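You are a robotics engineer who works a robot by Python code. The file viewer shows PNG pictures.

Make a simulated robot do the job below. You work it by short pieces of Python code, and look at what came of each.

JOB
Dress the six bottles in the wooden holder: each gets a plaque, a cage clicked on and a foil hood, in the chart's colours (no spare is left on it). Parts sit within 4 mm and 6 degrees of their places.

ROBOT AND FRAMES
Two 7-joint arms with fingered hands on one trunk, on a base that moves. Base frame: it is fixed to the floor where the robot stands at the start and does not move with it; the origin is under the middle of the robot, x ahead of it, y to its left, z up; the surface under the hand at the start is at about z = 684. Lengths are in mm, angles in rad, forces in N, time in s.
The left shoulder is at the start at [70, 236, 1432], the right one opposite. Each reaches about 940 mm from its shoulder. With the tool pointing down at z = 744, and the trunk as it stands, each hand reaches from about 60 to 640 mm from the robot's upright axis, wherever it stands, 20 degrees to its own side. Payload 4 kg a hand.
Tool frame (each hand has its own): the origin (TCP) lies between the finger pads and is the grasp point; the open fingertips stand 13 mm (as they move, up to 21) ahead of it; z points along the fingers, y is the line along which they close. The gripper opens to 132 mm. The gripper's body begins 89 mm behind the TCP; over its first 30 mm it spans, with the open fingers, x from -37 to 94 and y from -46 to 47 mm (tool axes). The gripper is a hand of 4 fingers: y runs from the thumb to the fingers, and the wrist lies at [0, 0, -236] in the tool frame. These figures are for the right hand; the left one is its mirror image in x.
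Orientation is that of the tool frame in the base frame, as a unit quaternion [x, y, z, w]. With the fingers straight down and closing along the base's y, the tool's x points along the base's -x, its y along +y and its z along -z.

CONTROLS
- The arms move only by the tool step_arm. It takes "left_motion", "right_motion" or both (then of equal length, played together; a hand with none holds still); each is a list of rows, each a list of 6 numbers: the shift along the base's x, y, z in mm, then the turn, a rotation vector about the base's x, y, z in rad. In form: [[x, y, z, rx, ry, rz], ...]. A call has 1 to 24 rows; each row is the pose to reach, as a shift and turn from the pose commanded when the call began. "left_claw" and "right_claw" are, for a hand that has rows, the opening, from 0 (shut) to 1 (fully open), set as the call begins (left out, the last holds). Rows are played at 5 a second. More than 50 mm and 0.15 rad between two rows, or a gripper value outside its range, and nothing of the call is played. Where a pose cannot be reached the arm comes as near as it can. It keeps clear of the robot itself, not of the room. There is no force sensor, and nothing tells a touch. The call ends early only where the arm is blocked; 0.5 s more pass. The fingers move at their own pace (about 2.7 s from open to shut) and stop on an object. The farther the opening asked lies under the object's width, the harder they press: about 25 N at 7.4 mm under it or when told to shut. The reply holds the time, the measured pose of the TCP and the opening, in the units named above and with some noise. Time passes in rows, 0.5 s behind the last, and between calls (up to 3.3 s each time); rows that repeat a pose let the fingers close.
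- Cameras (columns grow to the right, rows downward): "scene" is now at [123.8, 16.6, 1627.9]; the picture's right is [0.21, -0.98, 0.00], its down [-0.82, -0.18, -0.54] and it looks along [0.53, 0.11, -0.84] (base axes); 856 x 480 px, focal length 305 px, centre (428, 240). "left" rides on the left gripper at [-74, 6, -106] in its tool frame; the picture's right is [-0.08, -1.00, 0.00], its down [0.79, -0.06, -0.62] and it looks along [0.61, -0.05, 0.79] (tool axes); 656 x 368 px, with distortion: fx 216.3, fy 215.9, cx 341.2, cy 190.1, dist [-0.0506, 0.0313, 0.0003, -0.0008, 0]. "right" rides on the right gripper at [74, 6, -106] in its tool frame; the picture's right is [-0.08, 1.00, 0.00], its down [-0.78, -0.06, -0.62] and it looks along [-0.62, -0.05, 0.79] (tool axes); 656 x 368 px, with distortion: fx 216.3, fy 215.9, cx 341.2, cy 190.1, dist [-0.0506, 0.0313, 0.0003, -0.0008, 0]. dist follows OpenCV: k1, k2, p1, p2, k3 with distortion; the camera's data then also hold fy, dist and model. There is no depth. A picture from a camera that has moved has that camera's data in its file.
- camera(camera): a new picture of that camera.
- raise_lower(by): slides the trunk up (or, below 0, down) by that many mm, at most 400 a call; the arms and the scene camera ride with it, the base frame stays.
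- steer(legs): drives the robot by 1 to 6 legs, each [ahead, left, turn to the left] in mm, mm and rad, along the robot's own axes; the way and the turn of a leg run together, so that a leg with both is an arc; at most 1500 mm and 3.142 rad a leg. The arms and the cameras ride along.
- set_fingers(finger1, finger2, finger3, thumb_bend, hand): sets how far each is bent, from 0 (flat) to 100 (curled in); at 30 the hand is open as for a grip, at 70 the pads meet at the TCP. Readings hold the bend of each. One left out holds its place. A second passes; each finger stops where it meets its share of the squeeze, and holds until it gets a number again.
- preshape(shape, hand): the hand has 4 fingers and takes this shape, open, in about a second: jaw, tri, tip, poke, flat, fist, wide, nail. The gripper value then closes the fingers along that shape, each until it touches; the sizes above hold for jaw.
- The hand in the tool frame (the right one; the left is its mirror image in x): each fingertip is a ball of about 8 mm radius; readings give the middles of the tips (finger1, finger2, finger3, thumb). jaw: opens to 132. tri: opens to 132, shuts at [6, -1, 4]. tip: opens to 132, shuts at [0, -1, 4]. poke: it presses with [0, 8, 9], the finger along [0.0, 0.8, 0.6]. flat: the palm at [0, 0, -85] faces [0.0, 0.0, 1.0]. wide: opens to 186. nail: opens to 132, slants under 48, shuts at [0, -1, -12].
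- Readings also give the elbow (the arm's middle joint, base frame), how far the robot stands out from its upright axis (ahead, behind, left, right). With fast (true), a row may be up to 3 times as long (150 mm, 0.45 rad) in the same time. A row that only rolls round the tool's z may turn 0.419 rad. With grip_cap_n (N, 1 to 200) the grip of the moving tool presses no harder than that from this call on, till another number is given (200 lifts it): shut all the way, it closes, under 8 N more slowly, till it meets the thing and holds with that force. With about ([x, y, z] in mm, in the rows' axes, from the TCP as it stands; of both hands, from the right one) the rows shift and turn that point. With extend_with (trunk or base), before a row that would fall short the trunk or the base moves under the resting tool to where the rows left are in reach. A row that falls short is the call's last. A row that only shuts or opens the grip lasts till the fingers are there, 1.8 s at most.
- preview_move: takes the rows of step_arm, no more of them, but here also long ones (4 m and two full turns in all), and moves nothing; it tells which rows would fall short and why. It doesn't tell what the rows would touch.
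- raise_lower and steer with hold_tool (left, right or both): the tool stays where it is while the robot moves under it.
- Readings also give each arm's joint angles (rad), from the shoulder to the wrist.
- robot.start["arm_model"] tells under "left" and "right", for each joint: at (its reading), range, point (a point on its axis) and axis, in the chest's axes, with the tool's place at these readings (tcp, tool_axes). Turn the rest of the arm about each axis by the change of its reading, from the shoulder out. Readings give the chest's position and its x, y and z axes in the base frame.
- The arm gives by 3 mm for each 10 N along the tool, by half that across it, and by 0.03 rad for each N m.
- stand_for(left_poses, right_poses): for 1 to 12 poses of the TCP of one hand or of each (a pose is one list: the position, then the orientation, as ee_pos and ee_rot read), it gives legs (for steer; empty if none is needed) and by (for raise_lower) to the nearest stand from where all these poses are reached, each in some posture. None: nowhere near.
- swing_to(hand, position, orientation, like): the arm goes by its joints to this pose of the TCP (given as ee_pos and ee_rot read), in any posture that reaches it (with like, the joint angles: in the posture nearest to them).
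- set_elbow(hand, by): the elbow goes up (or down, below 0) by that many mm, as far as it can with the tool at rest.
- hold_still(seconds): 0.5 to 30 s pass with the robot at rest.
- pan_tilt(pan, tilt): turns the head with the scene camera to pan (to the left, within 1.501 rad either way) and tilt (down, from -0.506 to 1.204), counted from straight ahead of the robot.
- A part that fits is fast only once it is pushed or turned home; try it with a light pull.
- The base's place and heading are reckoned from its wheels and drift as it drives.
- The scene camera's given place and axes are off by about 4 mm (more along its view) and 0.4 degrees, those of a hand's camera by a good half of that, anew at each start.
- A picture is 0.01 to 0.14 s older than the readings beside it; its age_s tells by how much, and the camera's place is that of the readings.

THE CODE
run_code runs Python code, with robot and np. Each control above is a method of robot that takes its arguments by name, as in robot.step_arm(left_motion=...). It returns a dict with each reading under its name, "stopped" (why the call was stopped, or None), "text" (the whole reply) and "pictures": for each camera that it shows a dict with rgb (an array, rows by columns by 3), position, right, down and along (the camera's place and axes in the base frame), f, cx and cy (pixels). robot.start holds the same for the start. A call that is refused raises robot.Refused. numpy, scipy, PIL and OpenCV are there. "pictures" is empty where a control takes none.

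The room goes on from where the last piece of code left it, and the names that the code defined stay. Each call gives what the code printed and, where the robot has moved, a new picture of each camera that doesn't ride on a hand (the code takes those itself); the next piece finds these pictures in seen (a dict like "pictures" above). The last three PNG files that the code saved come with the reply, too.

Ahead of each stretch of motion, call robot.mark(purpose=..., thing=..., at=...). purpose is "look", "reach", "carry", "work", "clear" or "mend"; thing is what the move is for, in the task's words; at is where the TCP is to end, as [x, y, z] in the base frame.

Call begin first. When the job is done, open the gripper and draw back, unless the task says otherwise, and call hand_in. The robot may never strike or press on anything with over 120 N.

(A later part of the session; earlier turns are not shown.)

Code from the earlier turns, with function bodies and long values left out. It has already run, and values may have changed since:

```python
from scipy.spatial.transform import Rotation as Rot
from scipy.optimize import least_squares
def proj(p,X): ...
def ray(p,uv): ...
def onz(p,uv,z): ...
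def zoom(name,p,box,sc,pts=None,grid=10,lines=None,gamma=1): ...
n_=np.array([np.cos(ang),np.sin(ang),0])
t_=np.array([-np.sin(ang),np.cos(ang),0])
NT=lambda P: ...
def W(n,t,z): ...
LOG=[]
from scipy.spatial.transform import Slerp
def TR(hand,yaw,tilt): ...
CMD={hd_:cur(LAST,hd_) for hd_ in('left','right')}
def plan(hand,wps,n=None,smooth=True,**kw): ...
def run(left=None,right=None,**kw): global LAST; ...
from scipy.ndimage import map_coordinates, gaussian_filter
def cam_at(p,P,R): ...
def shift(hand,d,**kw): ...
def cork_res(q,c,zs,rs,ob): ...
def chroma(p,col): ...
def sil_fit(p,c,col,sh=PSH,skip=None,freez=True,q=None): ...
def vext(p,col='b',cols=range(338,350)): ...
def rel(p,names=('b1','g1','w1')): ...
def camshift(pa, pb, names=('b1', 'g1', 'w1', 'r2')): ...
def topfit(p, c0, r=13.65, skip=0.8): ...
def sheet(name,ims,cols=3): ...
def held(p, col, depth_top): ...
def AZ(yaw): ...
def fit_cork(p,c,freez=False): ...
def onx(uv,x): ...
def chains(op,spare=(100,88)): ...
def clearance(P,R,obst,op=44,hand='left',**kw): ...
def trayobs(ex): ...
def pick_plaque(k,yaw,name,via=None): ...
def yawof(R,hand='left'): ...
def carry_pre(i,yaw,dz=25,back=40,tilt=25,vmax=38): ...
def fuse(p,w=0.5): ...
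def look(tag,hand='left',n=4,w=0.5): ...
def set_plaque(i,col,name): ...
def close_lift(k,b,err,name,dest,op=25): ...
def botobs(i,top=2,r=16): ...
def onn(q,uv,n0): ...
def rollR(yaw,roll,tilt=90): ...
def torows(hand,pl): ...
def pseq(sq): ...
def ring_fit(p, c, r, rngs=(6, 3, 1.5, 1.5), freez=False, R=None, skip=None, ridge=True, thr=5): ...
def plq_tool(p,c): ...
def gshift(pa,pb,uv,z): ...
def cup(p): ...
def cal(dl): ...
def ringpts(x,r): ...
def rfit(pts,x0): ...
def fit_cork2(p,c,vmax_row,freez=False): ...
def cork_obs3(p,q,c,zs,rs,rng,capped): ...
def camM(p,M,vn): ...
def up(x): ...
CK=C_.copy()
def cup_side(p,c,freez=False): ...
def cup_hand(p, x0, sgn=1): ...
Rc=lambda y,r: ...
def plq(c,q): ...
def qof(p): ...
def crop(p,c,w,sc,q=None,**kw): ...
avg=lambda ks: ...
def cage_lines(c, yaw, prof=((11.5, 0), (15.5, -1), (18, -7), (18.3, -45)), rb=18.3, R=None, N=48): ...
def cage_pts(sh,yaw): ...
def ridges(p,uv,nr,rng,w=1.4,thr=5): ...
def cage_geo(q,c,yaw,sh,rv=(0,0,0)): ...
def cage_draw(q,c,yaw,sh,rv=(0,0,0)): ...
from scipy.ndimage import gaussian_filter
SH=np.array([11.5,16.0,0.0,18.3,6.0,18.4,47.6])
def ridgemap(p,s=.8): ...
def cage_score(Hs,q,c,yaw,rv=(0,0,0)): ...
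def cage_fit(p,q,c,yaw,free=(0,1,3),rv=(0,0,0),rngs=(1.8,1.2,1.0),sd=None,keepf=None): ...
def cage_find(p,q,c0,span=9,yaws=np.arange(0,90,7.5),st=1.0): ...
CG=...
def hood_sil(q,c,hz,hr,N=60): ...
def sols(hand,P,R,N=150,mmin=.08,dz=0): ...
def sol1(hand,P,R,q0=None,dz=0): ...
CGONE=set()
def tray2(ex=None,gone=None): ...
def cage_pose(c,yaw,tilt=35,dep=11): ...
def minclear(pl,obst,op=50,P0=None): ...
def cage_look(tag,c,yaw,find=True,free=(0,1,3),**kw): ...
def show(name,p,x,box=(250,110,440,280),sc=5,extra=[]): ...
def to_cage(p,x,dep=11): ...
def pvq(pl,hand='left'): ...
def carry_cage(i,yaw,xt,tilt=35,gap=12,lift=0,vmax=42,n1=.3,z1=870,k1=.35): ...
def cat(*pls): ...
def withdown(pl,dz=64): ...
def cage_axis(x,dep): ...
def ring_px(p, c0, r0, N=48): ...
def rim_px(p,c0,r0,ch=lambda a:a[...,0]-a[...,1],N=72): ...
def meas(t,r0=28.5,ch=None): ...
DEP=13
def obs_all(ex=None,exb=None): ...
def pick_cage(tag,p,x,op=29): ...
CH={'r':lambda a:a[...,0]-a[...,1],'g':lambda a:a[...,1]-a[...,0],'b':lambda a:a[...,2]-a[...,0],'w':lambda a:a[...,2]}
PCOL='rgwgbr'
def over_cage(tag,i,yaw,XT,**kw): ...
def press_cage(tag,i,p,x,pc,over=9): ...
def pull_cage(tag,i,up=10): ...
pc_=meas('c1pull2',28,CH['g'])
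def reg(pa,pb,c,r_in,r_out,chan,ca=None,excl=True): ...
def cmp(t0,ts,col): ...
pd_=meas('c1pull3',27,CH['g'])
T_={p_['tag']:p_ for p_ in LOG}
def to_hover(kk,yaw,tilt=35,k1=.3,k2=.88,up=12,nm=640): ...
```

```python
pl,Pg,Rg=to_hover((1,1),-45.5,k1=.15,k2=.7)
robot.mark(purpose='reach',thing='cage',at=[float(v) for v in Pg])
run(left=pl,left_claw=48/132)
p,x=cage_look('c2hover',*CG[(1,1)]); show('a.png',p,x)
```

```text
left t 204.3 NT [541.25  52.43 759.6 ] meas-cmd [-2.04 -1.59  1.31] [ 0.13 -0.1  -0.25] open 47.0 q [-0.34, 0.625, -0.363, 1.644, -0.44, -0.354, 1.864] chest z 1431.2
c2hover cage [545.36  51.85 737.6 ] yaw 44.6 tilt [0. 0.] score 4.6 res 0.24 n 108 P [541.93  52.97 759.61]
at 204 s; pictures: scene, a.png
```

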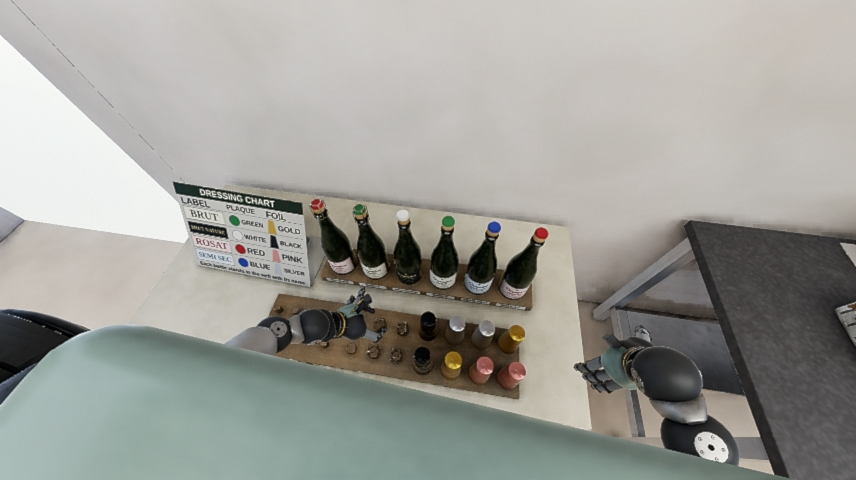

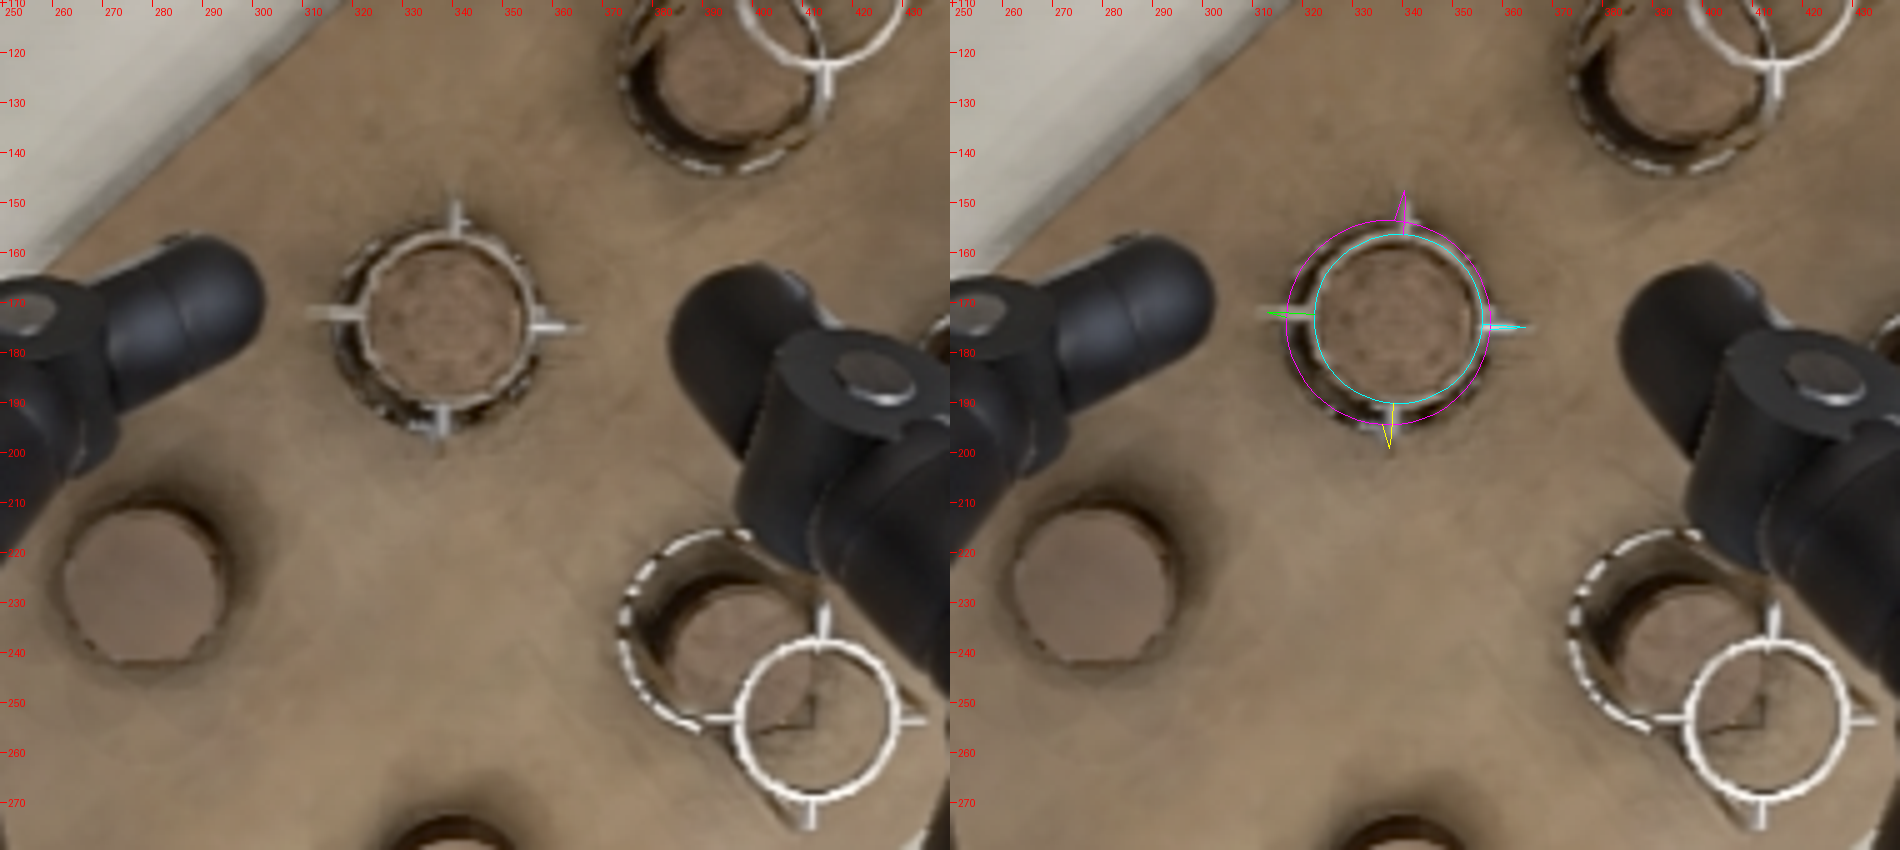

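```python
p,XT=pick_cage('c2',p,x)
for yaw in(-48,-55,-62):
    pl=carry_cage(2,yaw,XT,lift=28,n1=.42); R=TR('left',yaw,35); Pp=CK[2]+[0,0,2.3-7]-R@XT
    print(yaw,len(pl[0]),pvq(withdown(pl,70)),clearance(Pp,R,botobs(2,4,19.5),op=48,spare=(100,88,78)),minclear(pl,obs_all((1,1),2),op=35))
```

```text
left t 205.6 NT [544.36  53.7  727.1 ] meas-cmd [-1.06 -1.21  1.14] [ 0.1  -0.06 -0.11] open 47.0 q [-0.29, 0.576, -0.391, 1.504, -0.419, -0.293, 1.799] chest z 1431.2
c2down cage [544.63  51.45 736.31] yaw 44.3 tilt [0. 0.] score 0.0 res 0.23 n 117 P [544.48  53.76 726.73]
left over [-1.22 -0.05  0.28]
left t 207.3 NT [544.05  54.09 727.1 ] meas-cmd [-0.52 -0.63  1.  ] [ 0.13  0.05 -0.12] open 34.4 q [-0.293, 0.578, -0.391, 1.51, -0.417, -0.295, 1.799] chest z 1431.2
c2grip cage [543.89  52.11 727.43] yaw 43.8 tilt [0. 0.] score 0.0 res 0.19 n 115 P [543.73  54.06 727.12]
in hand [-1.42 -1.25  0.6 ] [-1.2   0.31 -8.99] yaw diff -0.4796798479679012
-48 15 ok (np.float64(11.825969125432017), 'B1') (np.float64(6.2), 'b1', np.float64(4.8))
-55 15 ok (np.float64(18.638567910184882), 'B1') (np.float64(3.9), 'b1', np.float64(4.8))
-62 15 ok (np.float64(24.71623928858073), 'B1') (np.float64(2.1), 'b1', np.float64(4.8))
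at 207 s; pictures: scene, a.png
```

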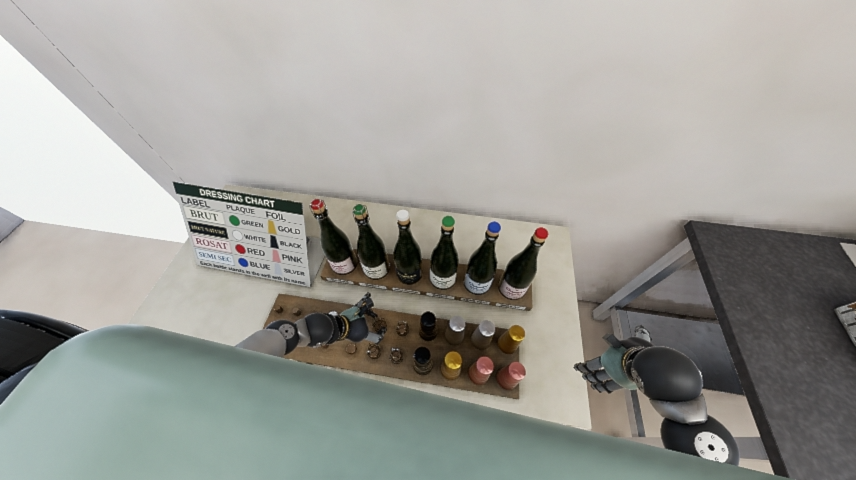

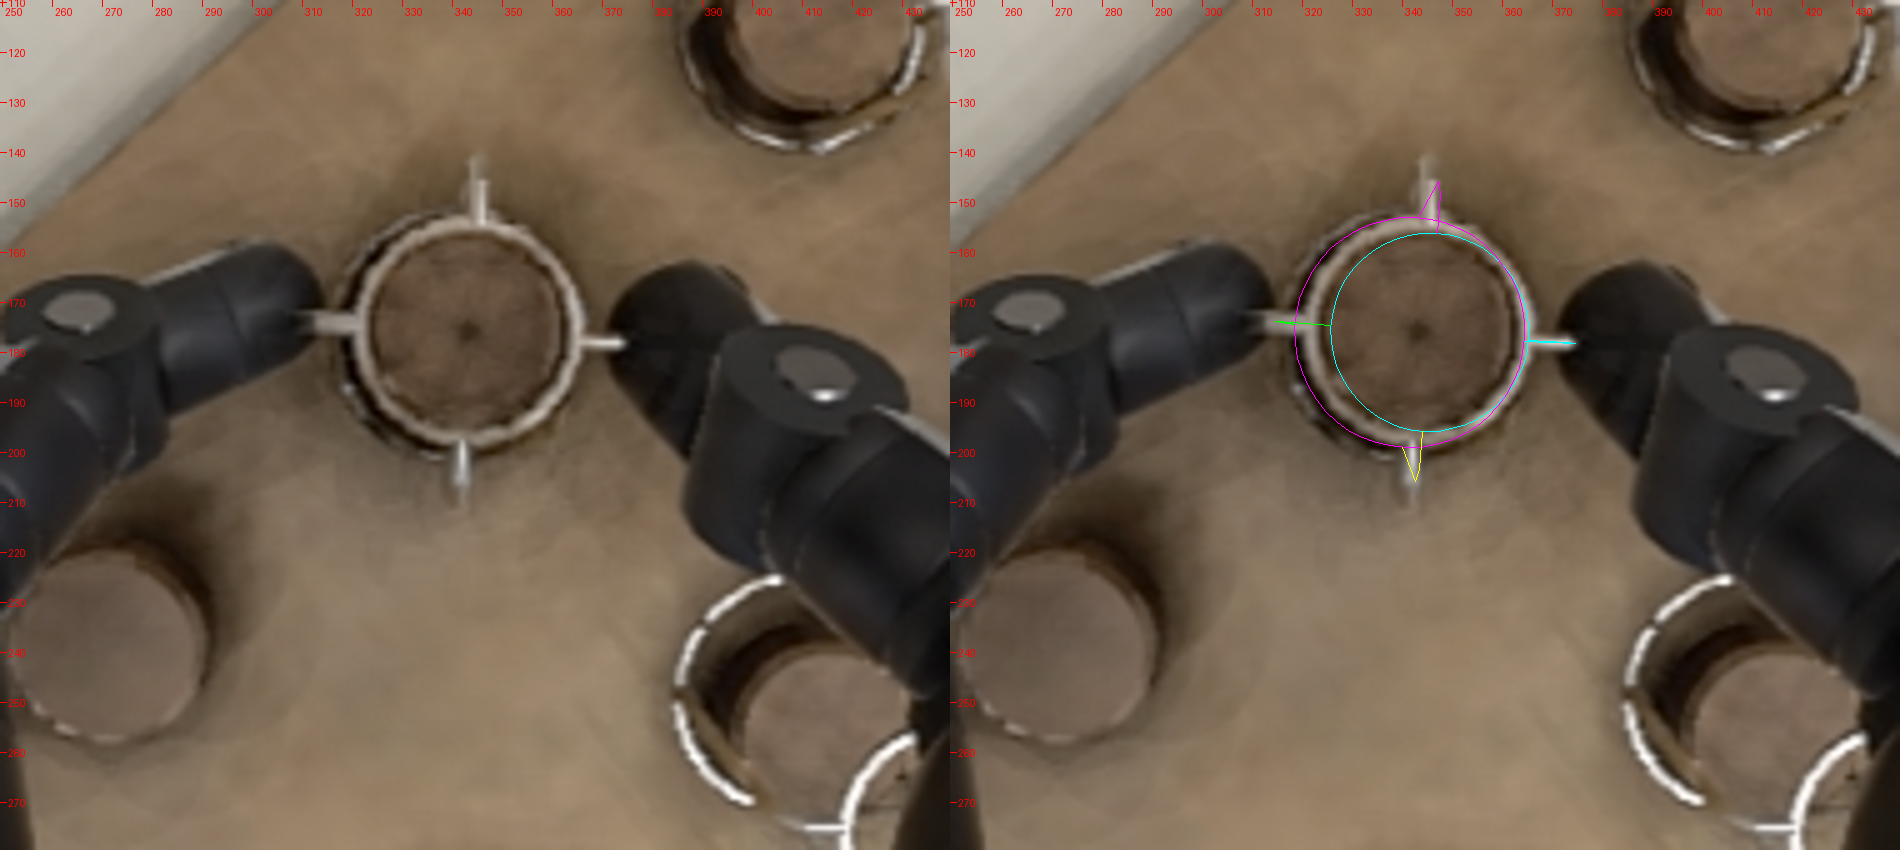

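```python
def ring_xt(p,c0=(344,175.5),r0=21.5):
    v,e,n=ring_px(p,c0,r0); qt=cam_at(p,np.zeros(3),np.eye(3)); d=ray(qt,v[:2])[0]; return qt['position']+d*11.5*216.1/v[2],v
XT,v=ring_xt(p); print(XT,v, ring_xt(T_['c1grip']),ring_xt(T_['c0lift']))
def pick_cage(tag,p,x,op=29):
    d=to_cage(p,x,DEP+1); P0,R0=CMD['left']
    run(left=plan('left',[(P0+d*[.85,.85,.4],R0),(P0+d,R0)],vmax=14,v0=10,v1=6,acc=6))
    p=look(tag+'down',n=6); xt,v=ring_xt(p); x=np.r_[p['P']+p['R']@xt,x[3],0,0]; d=to_cage(p,x,DEP); print('left over',NT(d)[0],v)
    if np.abs(d).max()>4.5: show('a.png',p,x); return None,None
    d=d*[.8,.8,.5]; P0,R0=CMD['left']
    run(left=(np.array([P0+d]*3),np.array([R0]*3)),left_claw=op/132,grip_cap_n=200)
    p=look(tag+'grip',n=6); xt,v=ring_xt(p); x=np.r_[p['P']+p['R']@xt,x[3],0,0]; print('in hand',xt,v,NT(to_cage(p,x,DEP))[0])
    show('a.png',p,x); return p,xt
def carry_cage(i,yaw,xt,tilt=35,gap=12,lift=0,vmax=42,n1=.3,z1=870,k1=.35,n2=.8):
    P0,R0=CMD['left']; y0=yawof(R0); R=TR('left',yaw,tilt)
    Ph=CK[i]+[0,0,2+gap+SH[6]]-R@xt; a=NT(P0)[0]; e=NT(Ph)[0]; f=lambda u,v,k:u+(v-u)*k
    wps=[(P0+[0,0,lift],R0)] if lift else []
    wps+=[(W(f(a[0],650,n1),f(a[1],e[1],.15),z1),TR('left',f(y0,yaw,k1),tilt)),(W(f(a[0],650,n2),f(a[1],e[1],.65),e[2]-45),TR('left',f(y0,yaw,.8),tilt)),
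          (W(e[0]-36,f(a[1],e[1],.93),e[2]+4),TR('left',f(y0,yaw,.98),tilt)),(Ph,R)]
    return plan('left',wps,vmax=vmax,wmax=.12,v0=10,v1=6,acc=9)
for n1,n2 in((.1,.6),(.2,.6),(.1,.75)):
    pl=carry_cage(2,-53,XT,lift=28,n1=n1,n2=n2); o=obs_all((1,1),2); o.pop('board'); o.pop((0,1)); print(n1,n2,len(pl[0]),pvq(withdown(pl,70)),minclear(pl,o,op=35))
```

```text
[-7.58  0.66 -8.26] [343.28 175.8   21.67] (array([-7.71, -0.48, -8.24]), array([345.45, 175.71,  21.67])) (array([-5.72,  0.25, -5.59]), array([343.7 , 175.85,  21.07]))
0.1 0.6 15 ok (np.float64(18.4), 'n1', np.float64(9.5))
0.2 0.6 15 ok (np.float64(18.9), 'n1', np.float64(9.5))
0.1 0.75 15 ok (np.float64(9.5), 'n1', np.float64(9.2))
at 207 s; pictures: scene
```

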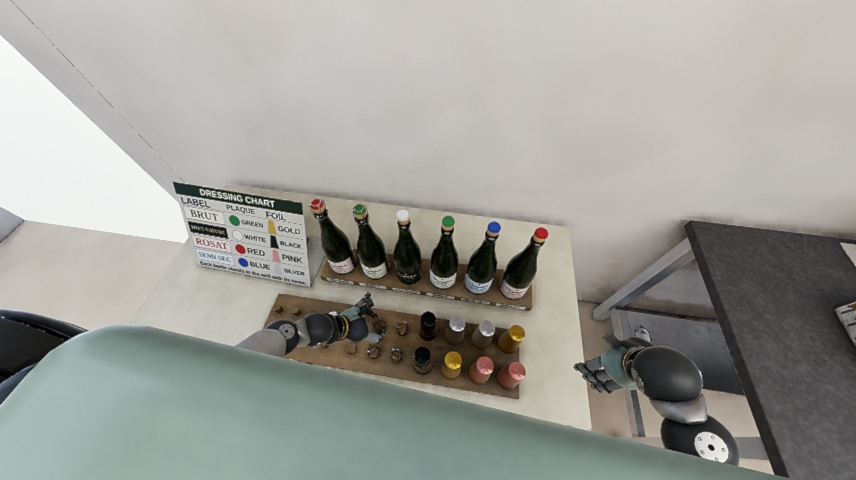

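```python
def over_cage(tag,i,yaw,XT,**kw):
    pl=carry_cage(i,yaw,XT+[.7,0,1.],lift=28,**kw); r_=pvq(withdown(pl,70))
    if r_!='ok': print(r_); return None,None,None
    robot.mark(purpose='carry',thing='cage',at=[float(v) for v in pl[0][-1]-[0,0,60]])
    if not run(left=pl): return None,None,None
    p=look(tag+'over',n=8,w=.3); x=np.r_[p['P']+p['R']@XT,yaw,0,0]
    u=proj(p['q'],CK[i]+[0,0,-5.9])[0]; r0=16.4*216.1/np.linalg.norm(p['q']['position']-CK[i]+[0,0,5.9])
    w=rim_px(p,u,r0,CH[PCOL[i]]); pc=onz(p['q'],w[:2],CK[i][2]-5.9)[0]; print('cage',NT(x[:3]),'plaque px',w,'expected',u,r0,NT(pc),NT(CK[i]))
    show('a.png',p,x,box=(285,115,405,235),sc=7,extra=plq(CK[i],p['q'])); return p,x,pc
p,x,pc=over_cage('c2',2,-53,XT,n1=.15,n2=.55)
```

```text
left t 210.9 NT [ 728.15   -5.37 1079.4 ] meas-cmd [ 0.32 -1.37 -0.04] [ 0.24  0.16 -0.03] open 34.4 q [0.649, 0.836, -0.611, 1.925, -1.288, -0.389, 2.878] chest z 1429.9
cage [[ 728.84   -5.73 1090.92]] plaque px [337.1  177.6   19.54] expected [337.35 176.13] 19.297974436946813 [[ 728.94   -3.65 1021.83]] [[ 729.59   -4.74 1027.73]]
at 211 s; pictures: scene, a.png
```

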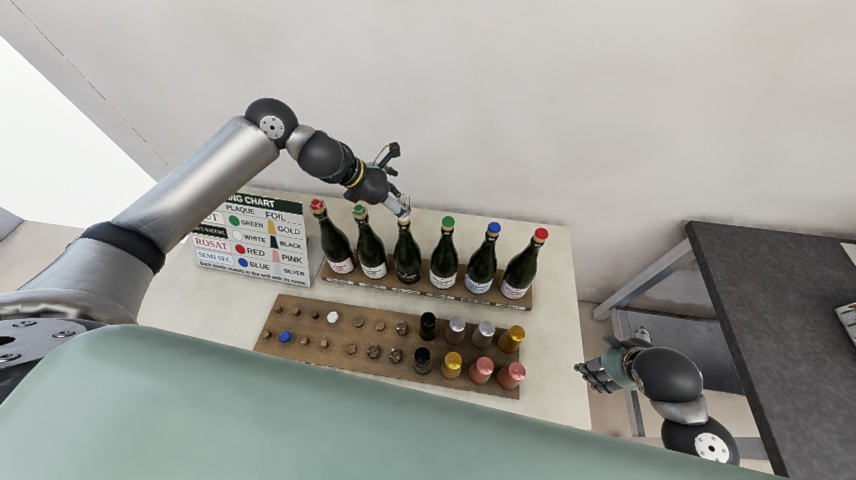

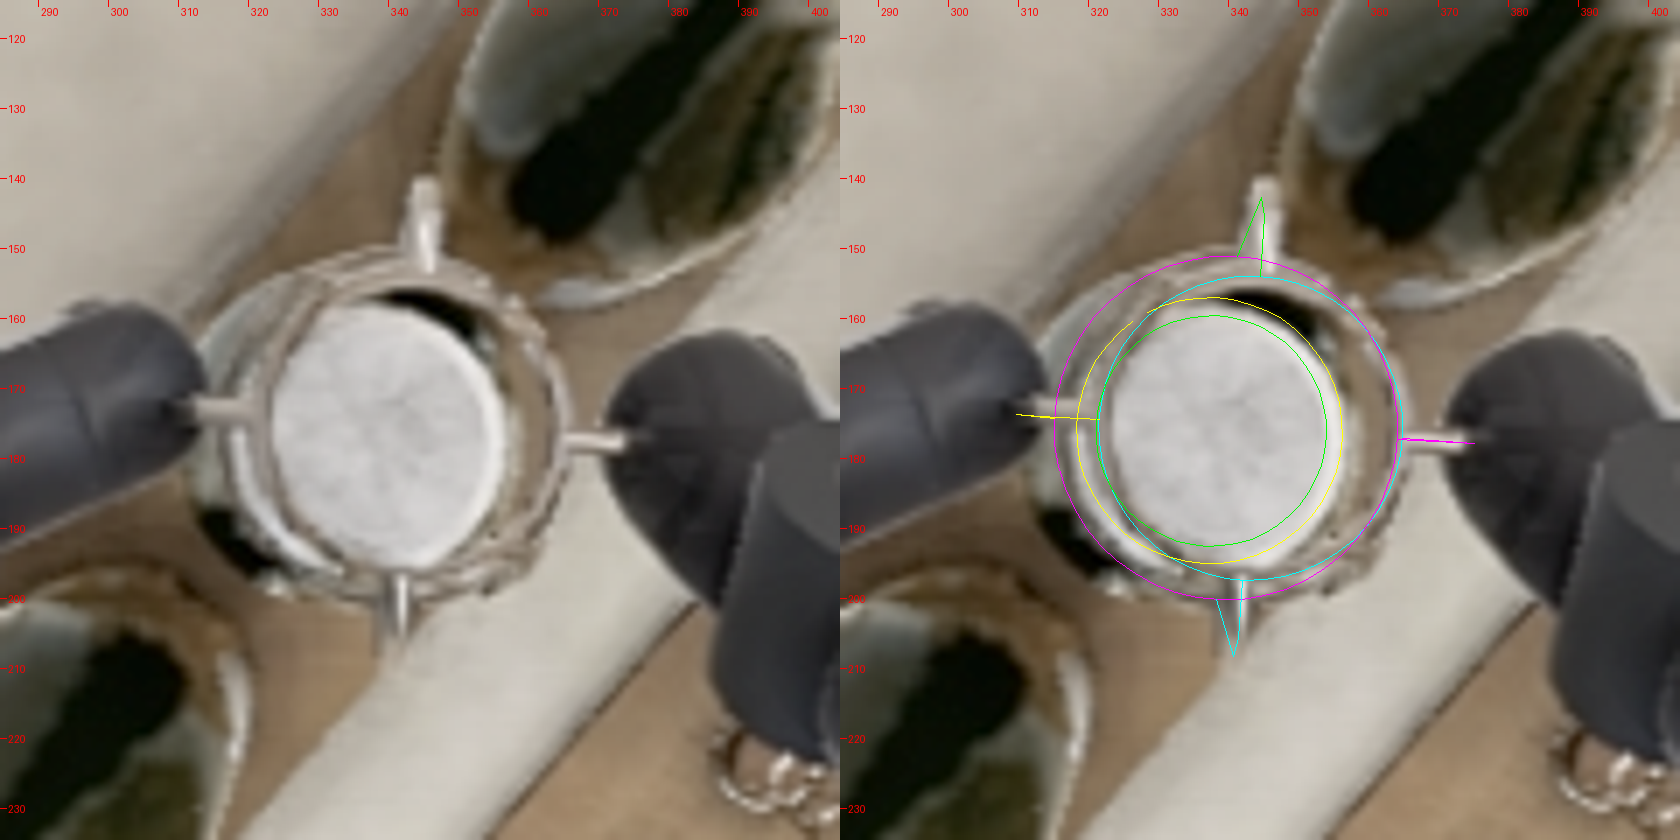

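```python
def press_cage(tag,i,p,x,pc,over=9,wp=.8):
    d=(pc*wp+CK[i]*(1-wp)-x[:3])[:2]; D=x[2]-1031.3; print('shift',d,D)
    P0,R0=CMD['left']; zs=P0[2]-np.array([6,18,32,D-13,D-4,D+2,D+6,D+over,D+over])
    robot.mark(purpose='work',thing='cage',at=[float(v) for v in np.r_[P0[:2]+d,P0[2]-D]])
    if not run(left=(np.array([np.r_[P0[:2]+d,z] for z in zs]),np.array([R0]*len(zs)))): return
    p=look(tag+'press',n=8,w=0); print('lag',p['P'][2]-CMD['left'][0][2],'Pz',p['P'][2]); return p
def pull_cage(tag,i,up=15):
    P0,R0=CMD['left']; zs=P0[2]+np.array([3,7,11,up])
    run(left=(np.array([np.r_[P0[:2],z] for z in zs]),np.array([R0]*len(zs))),left_claw=33.5/132)
    p=look(tag+'pull',n=8,w=0); print('lag',p['P'][2]-CMD['left'][0][2],'Pz',p['P'][2]); return p
pa=press_cage('c2',2,p,x,pc,wp=1)
zoom('a.png',pa,(285,115,405,235),6,gamma=.75)
```

```text
shift [-0.42  2.04] 59.617677277396524
left t 213.2 NT [ 728.56   -0.52 1016.3 ] meas-cmd [-0.06  1.38  5.47] [-0.03 -0.4  -0.18] open 35.0 q [0.52, 0.822, -0.634, 1.833, -1.105, -0.417, 2.677] chest z 1432.1
lag 5.050871324949071 Pz 1015.8772809352805
at 213 s; pictures: scene, a.png
```

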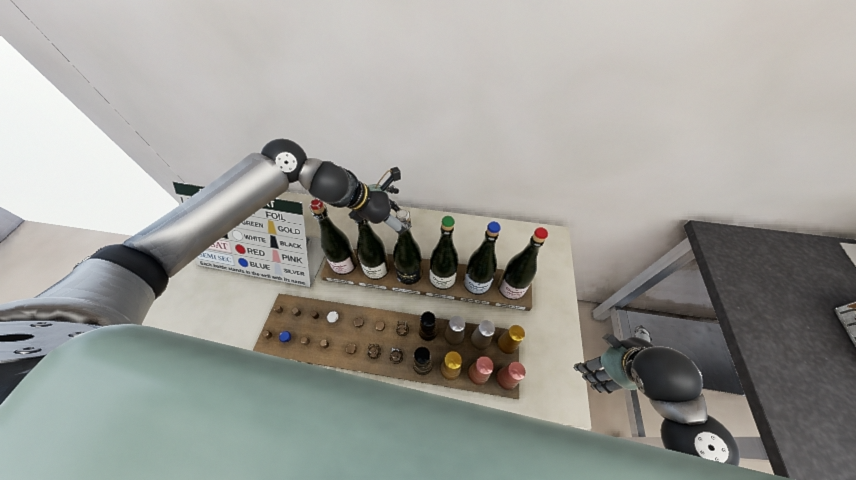

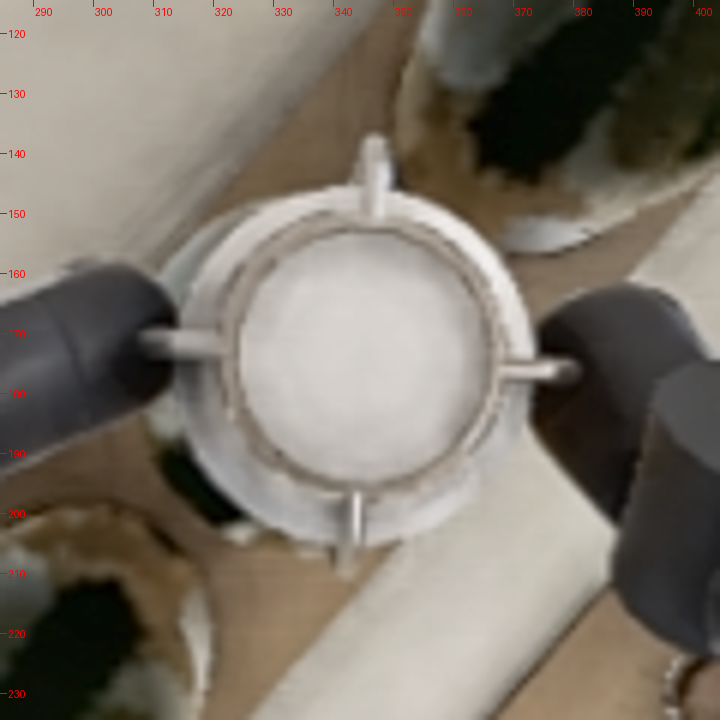

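```python
pb=pull_cage('c2',2,16)
def cmp2(pa,pb,col,ca=(345,173.7),ra=22.7,cp=(343.3,175),rp=29.7):
    wh=(lambda a:a.min(2)) if col!='w' else (lambda a:a[...,2])
    best=None; ca=np.array(ca,float); cp=np.array(cp,float)
    if col!='w': v=ring_px(pa,ca,ra)[0]; ca,ra=v[:2],v[2]
    w=rim_px(pa,cp,rp,CH[col]); b=reg(pa,pb,w[:2],w[2]-3,w[2]+3,CH[col])
    a=reg(pa,pb,ca,ra-4,ra+3,wh,b[:2]+(ca-w[:2])*b[2]); d0=16.4*216.1/w[2]; dr=d0-8.2
    print('ring',ra,'rim',w,'ratio %.3f'%(ra/w[2]),'| ring scale %.4f plaque %.4f'%(a[2],b[2]),'hand up %.1f'%(d0/b[2]-d0),'cage up %.1f'%((d0/b[2]-d0)-(dr/a[2]-dr)),'Pz up %.1f'%(pb['P'][2]-pa['P'][2]))
    sheet('a.png',[zoom(None,p_,(285,115,405,235),6,gamma=.75) for p_ in(pa,pb)],2)
cmp2(pa,pb,'w')
```

```text
left t 214.5 NT [ 727.27   -1.12 1025.4 ] meas-cmd [-1.16  0.48 -1.43] [ 0.13  0.04 -0.19] open 34.1 q [0.548, 0.838, -0.646, 1.855, -1.133, -0.41, 2.721] chest z 1432.0
lag -1.90180940218238 Pz 1024.924600208149
ring 22.7 rim [343.36 175.45  30.03] ratio 0.756 | ring scale 0.9218 plaque 0.9286 hand up 9.1 cage up -0.2 Pz up 9.0
at 214 s; pictures: scene, a.png
```

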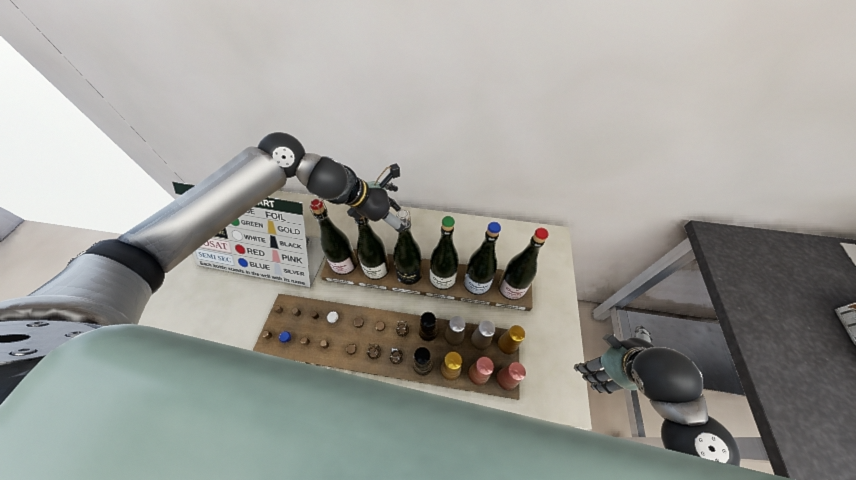

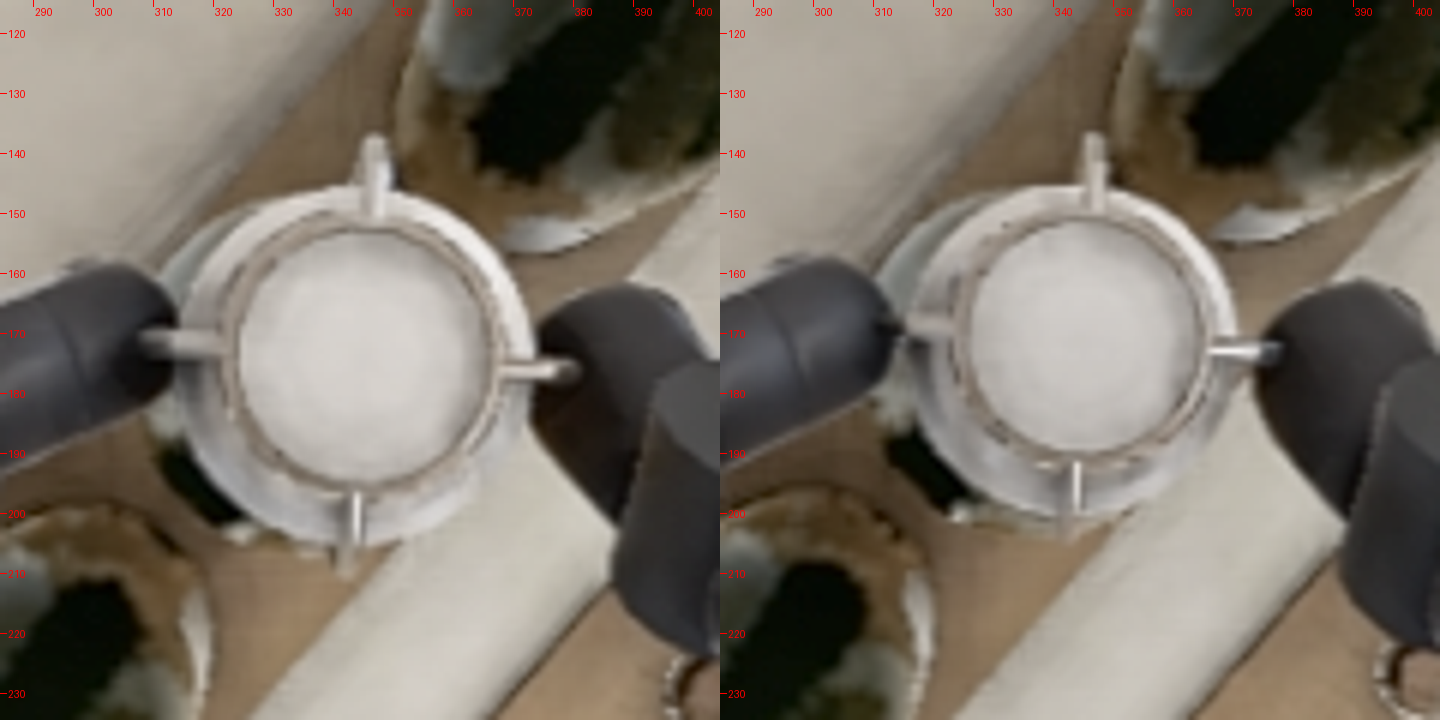

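```python
CGONE.add((1,1))
def go_hover(tag,kk,yaw,ib,**kw):
    pl,Pg,Rg=to_hover(kk,yaw,**kw); mc=minclear(pl,obs_all(kk,ib)); cg=clearance(Pg,Rg,tray2(kk),op=48,spare=(100,88,78)); r_=pvq(withdown(pl,30)); print(mc,cg,len(pl[0]),r_)
    if r_!='ok' or mc[0]<9 or cg[0]<5: return None,None
    robot.mark(purpose='reach',thing='cage',at=[float(v) for v in Pg])
    if not run(left=pl,left_claw=48/132): return None,None
    p,x=cage_look(tag+'hover',*CG[kk]); show('a.png',p,x); return p,x
def to_hover(kk,yaw,tilt=35,k1=.3,k2=.88,up=14,nm=612,zm=1020,back=8):
    P0,R0=CMD['left']; y0=yawof(R0); Pg,Rg=cage_pose(CG[kk][0],yaw,tilt,DEP); a=NT(P0)[0]; e=NT(Pg)[0]; f=lambda u,v,k:u+(v-u)*k
    wps=[(P0+[0,0,up]-AZ(y0)*2,R0),(P0+[0,0,up+12]-AZ(y0)*back-n_*30,TR('left',f(y0,yaw,.04),tilt)),(W(nm,f(a[1],e[1],.3),zm),TR('left',f(y0,yaw,k1),tilt)),(W(f(e[0],nm,.2),f(a[1],e[1],.95),870),TR('left',f(y0,yaw,k2),tilt)),(Pg+[0,0,30],Rg)]
    return plan('left',wps,vmax=46,v0=8,v1=7,acc=10),Pg,Rg
p,x=go_hover('c3',(1,2),-40.4,2)
```

```text
(np.float64(2.4), 'n1', np.float64(2.8)) (np.float64(15.102426589134051), 'board') 13 ok
at 214 s; pictures: scene
```

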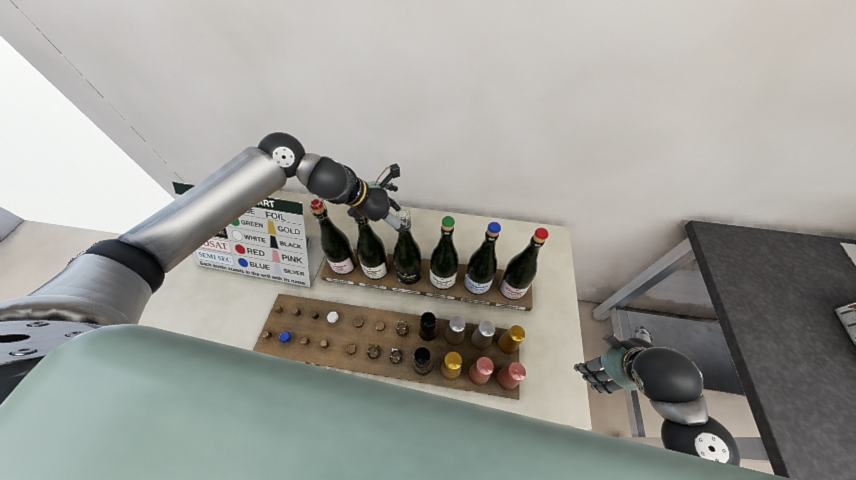

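```python
def to_hover(kk,yaw,tilt=35,k1=.1,k2=.85,up=16,nm=622,zm=1042):
    P0,R0=CMD['left']; y0=yawof(R0); Pg,Rg=cage_pose(CG[kk][0],yaw,tilt,DEP); a=NT(P0)[0]; e=NT(Pg)[0]; f=lambda u,v,k:u+(v-u)*k
    wps=[(P0+[0,0,up],R0),(P0+[0,0,up+22]-n_*32-t_*3,R0),(W(nm,f(a[1],e[1],.12),zm),TR('left',f(y0,yaw,k1),tilt)),(W(f(e[0],nm,.2),f(a[1],e[1],.95),880),TR('left',f(y0,yaw,k2),tilt)),(Pg+[0,0,30],Rg)]
    return plan('left',wps,vmax=46,v0=8,v1=7,acc=10),Pg,Rg
p,x=go_hover('c3',(1,2),-40.4,2)
```

```text
(np.float64(15.4), 'n1', np.float64(3.5)) (np.float64(15.102426589134051), 'board') 14 ok
left t 217.7 NT [543.06 -16.49 760.8 ] meas-cmd [-0.44 -0.13  2.51] [-0.12  0.09 -0.49] open 46.2 q [-0.129, 0.705, -0.834, 1.688, -0.108, -0.469, 2.091] chest z 1429.9
c3hover cage [545.46 -17.73 737.6 ] yaw 49.0 tilt [0. 0.] score 4.4 res 0.37 n 122 P [542.59 -16.64 759.84]
at 218 s; pictures: scene, a.png
```

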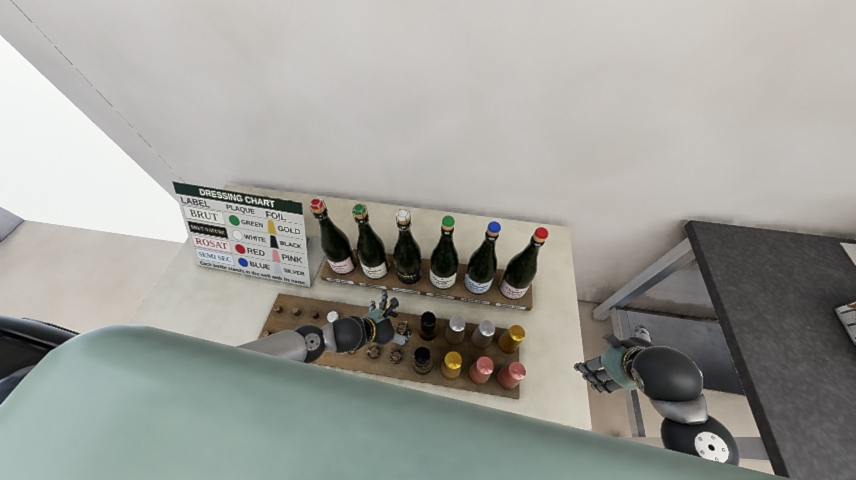

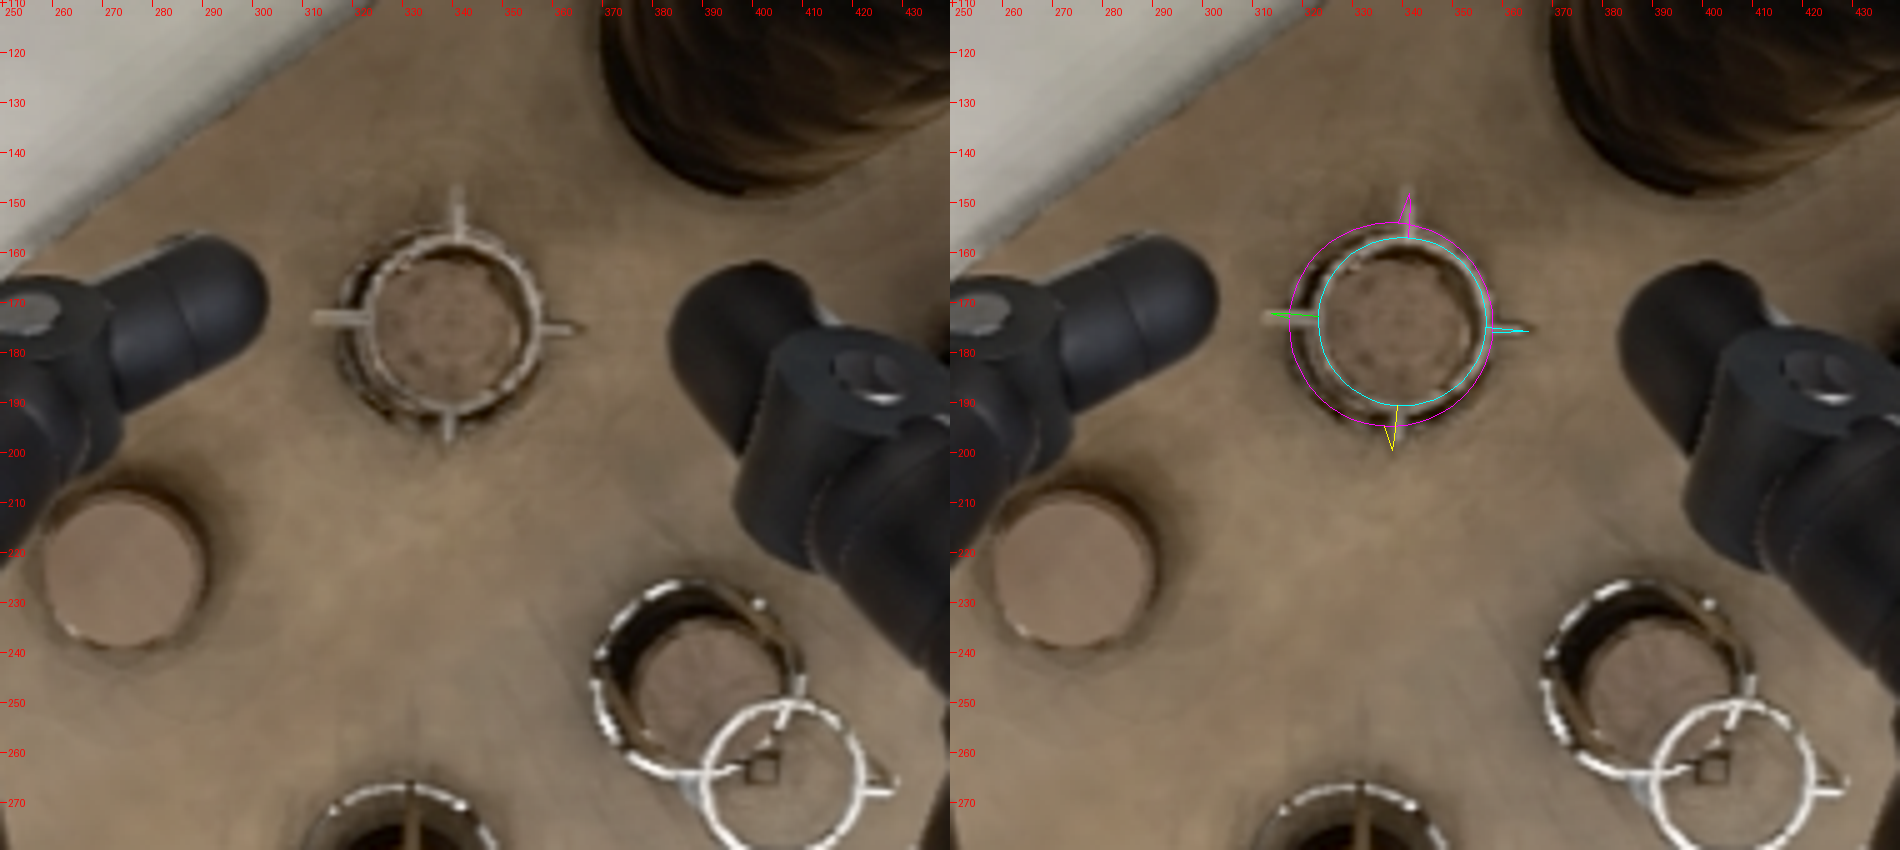

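```python
def load_clear(pl,xt,obst,r=19.5,H=48):
    PP=np.r_[[CMD['left'][0]],pl[0]]; RR=Rot.from_matrix(np.r_[[CMD['left'][1]],pl[1]]); s=np.linspace(0,len(PP)-1,4*len(PP))
    C=np.c_[[np.interp(s,np.arange(len(PP)),PP[:,k]) for k in range(3)]].T+Slerp(np.arange(len(PP)),RR)(s).apply(xt); best=(1e9,None,0)
    for nm,(c_,r_) in obst.items():
        if nm=='board': continue
        dr=np.linalg.norm(C[:,:2]-c_[:2],axis=1)-r_-r; dz=C[:,2]-H-c_[2]
        d=np.where((dr<0)&(dz<0),np.maximum(dr,dz),np.hypot(np.maximum(dr,0),np.maximum(dz,0)))
        if d.min()<best[0]: best=(round(d.min(),1),nm,round(s[d.argmin()],1))
    return best
p,XT=pick_cage('c3',p,x)
def try_carry(kk,i,yaws,**kw):
    for yaw in yaws:
        pl=carry_cage(i,yaw,XT,lift=28,**kw); R=TR('left',yaw,35); Pp=CK[i]+[0,0,3.6-7]-R@XT; o=obs_all(kk,i); o.pop('board')
        print(yaw,len(pl[0]),pvq(withdown(pl,70)),clearance(Pp,R,botobs(i,4,19.5),op=48,spare=(100,88,78)),minclear(pl,o,op=35),load_clear(pl,XT,o))
try_carry((1,2),3,(-47,-53,-60),n1=.15,n2=.55)
```

```text
left t 218.9 NT [544.14 -14.7  726.6 ] meas-cmd [-0.86  0.52  0.87] [-0.15  0.14 -0.36] open 46.2 q [-0.098, 0.651, -0.864, 1.55, -0.087, -0.393, 2.063] chest z 1432.3
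left over [-0.67  0.37  1.13] [345.95 175.37  21.53]
left t 220.6 NT [543.4  -17.19 727.8 ] meas-cmd [-0.37 -2.23  1.5 ] [-0.04  0.11 -0.32] open 33.3 q [-0.101, 0.651, -0.864, 1.555, -0.084, -0.394, 2.061] chest z 1432.3
in hand [-7.92  0.78 -7.56] [343.09 174.49  21.6 ] [0.63 1.32 1.42]
-47 15 row 10, 11, 12, 13, 14, 15 (row 10: joint 5, 7 at its end (1 is at the shoulder); short by 23.0 mm and 0.017 rad; another posture of the arm reaches t (np.float64(6.1854574531497555), 'B2') (np.float64(20.9), (0, 2), np.float64(0.0)) (np.float64(25.4), 'blackF', np.float64(5.0))
-53 15 row 10, 11, 12, 13 (row 10: joint 5, 7 at its end (1 is at the shoulder); short by 12.0 mm and 0.0 rad; another posture of the arm reaches the last po (np.float64(11.170886330598446), 'B2') (np.float64(19.6), 'n2', np.float64(9.5)) (np.float64(25.4), 'blackF', np.float64(5.0))
-60 15 ok (np.float64(16.877865996056066), 'B2') (np.float64(15.8), 'n2', np.float64(9.2)) (np.float64(25.3), 'blackF', np.float64(5.0))
at 221 s; pictures: scene, a.png
```

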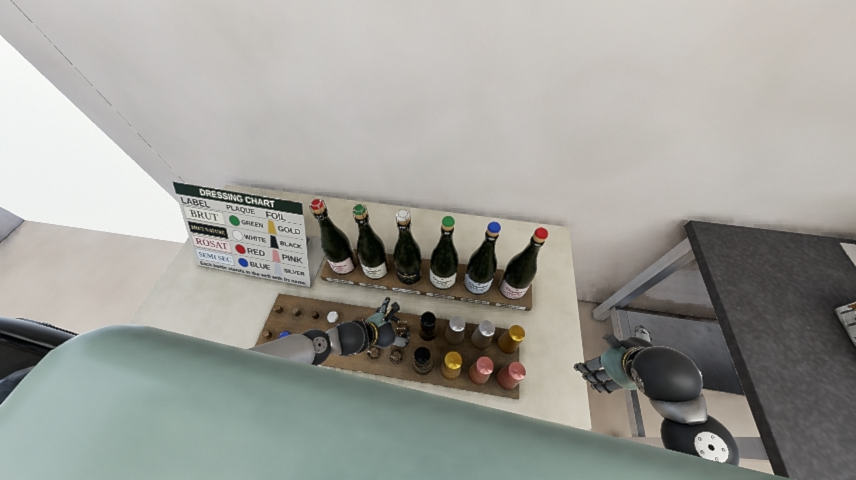

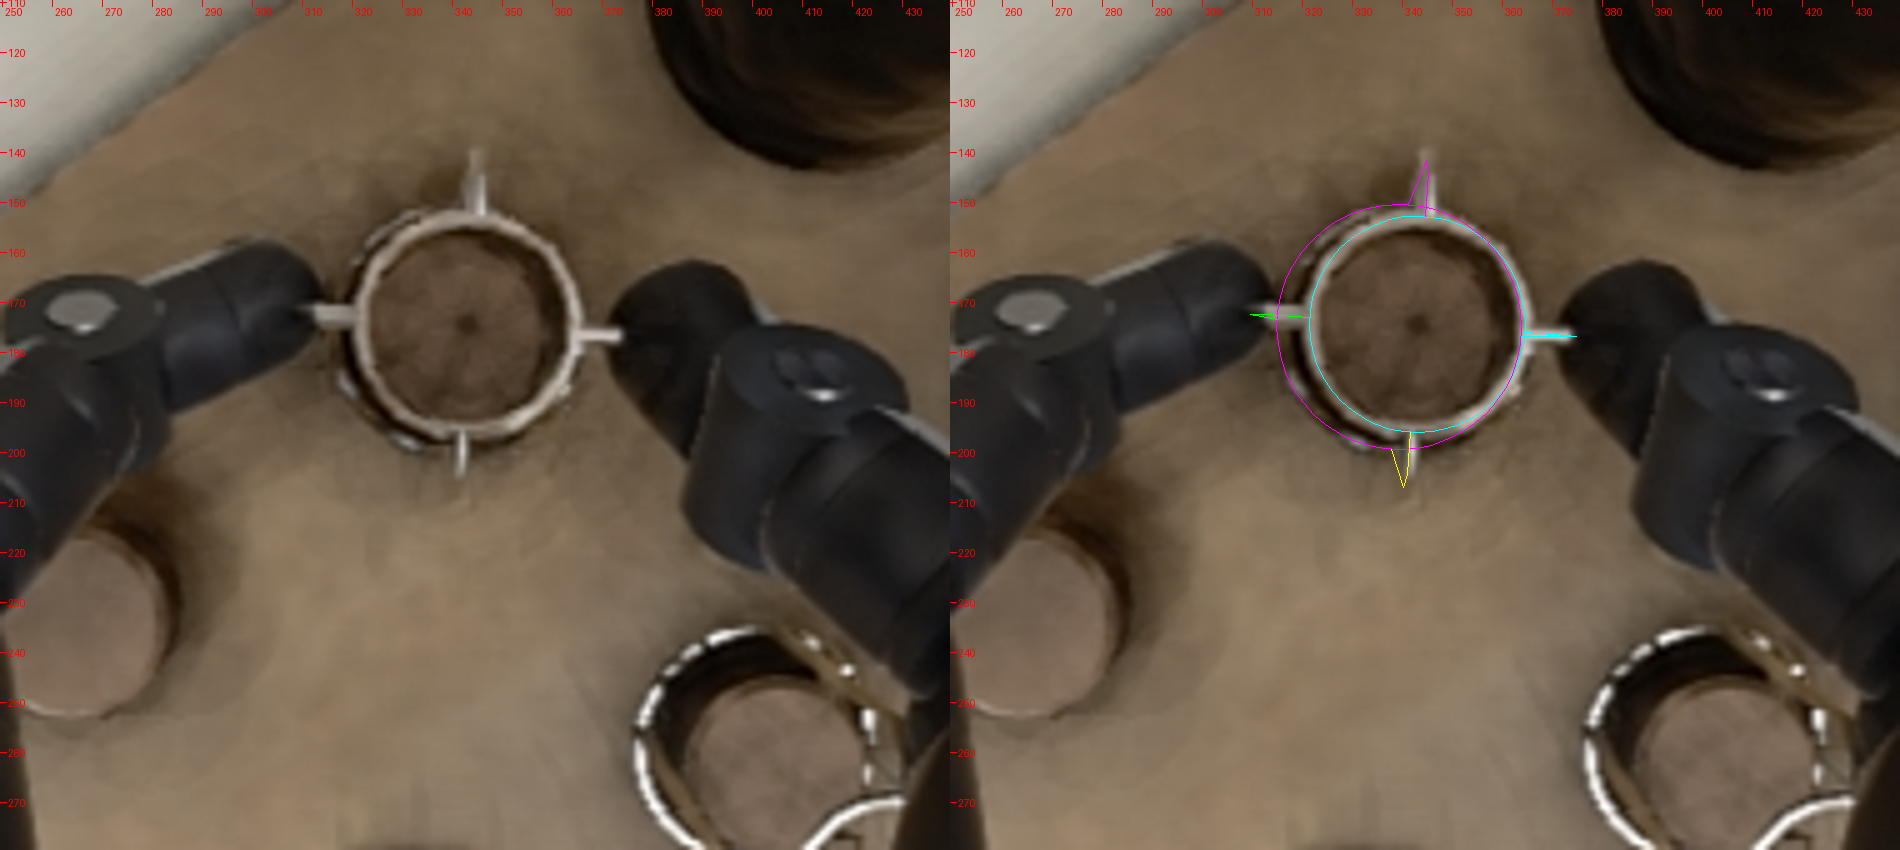

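```python
p,x,pc=over_cage('c3',3,-64,XT,n1=.15,n2=.5)
```

```text
left t 224.3 NT [ 727.99 -114.15 1078.8 ] meas-cmd [ 0.51  1.1  -1.02] [ 0.14  0.18 -0.11] open 33.6 q [0.841, 0.637, -0.84, 1.815, -1.279, -0.396, 2.841] chest z 1432.0
cage [[ 728.2  -116.08 1090.79]] plaque px [341.6  173.91  17.84] expected [338.28 174.14] 19.268081437864453 [[ 726.51 -118.24 1021.83]] [[ 728.86 -116.68 1027.73]]
at 224 s; pictures: scene, a.png
```

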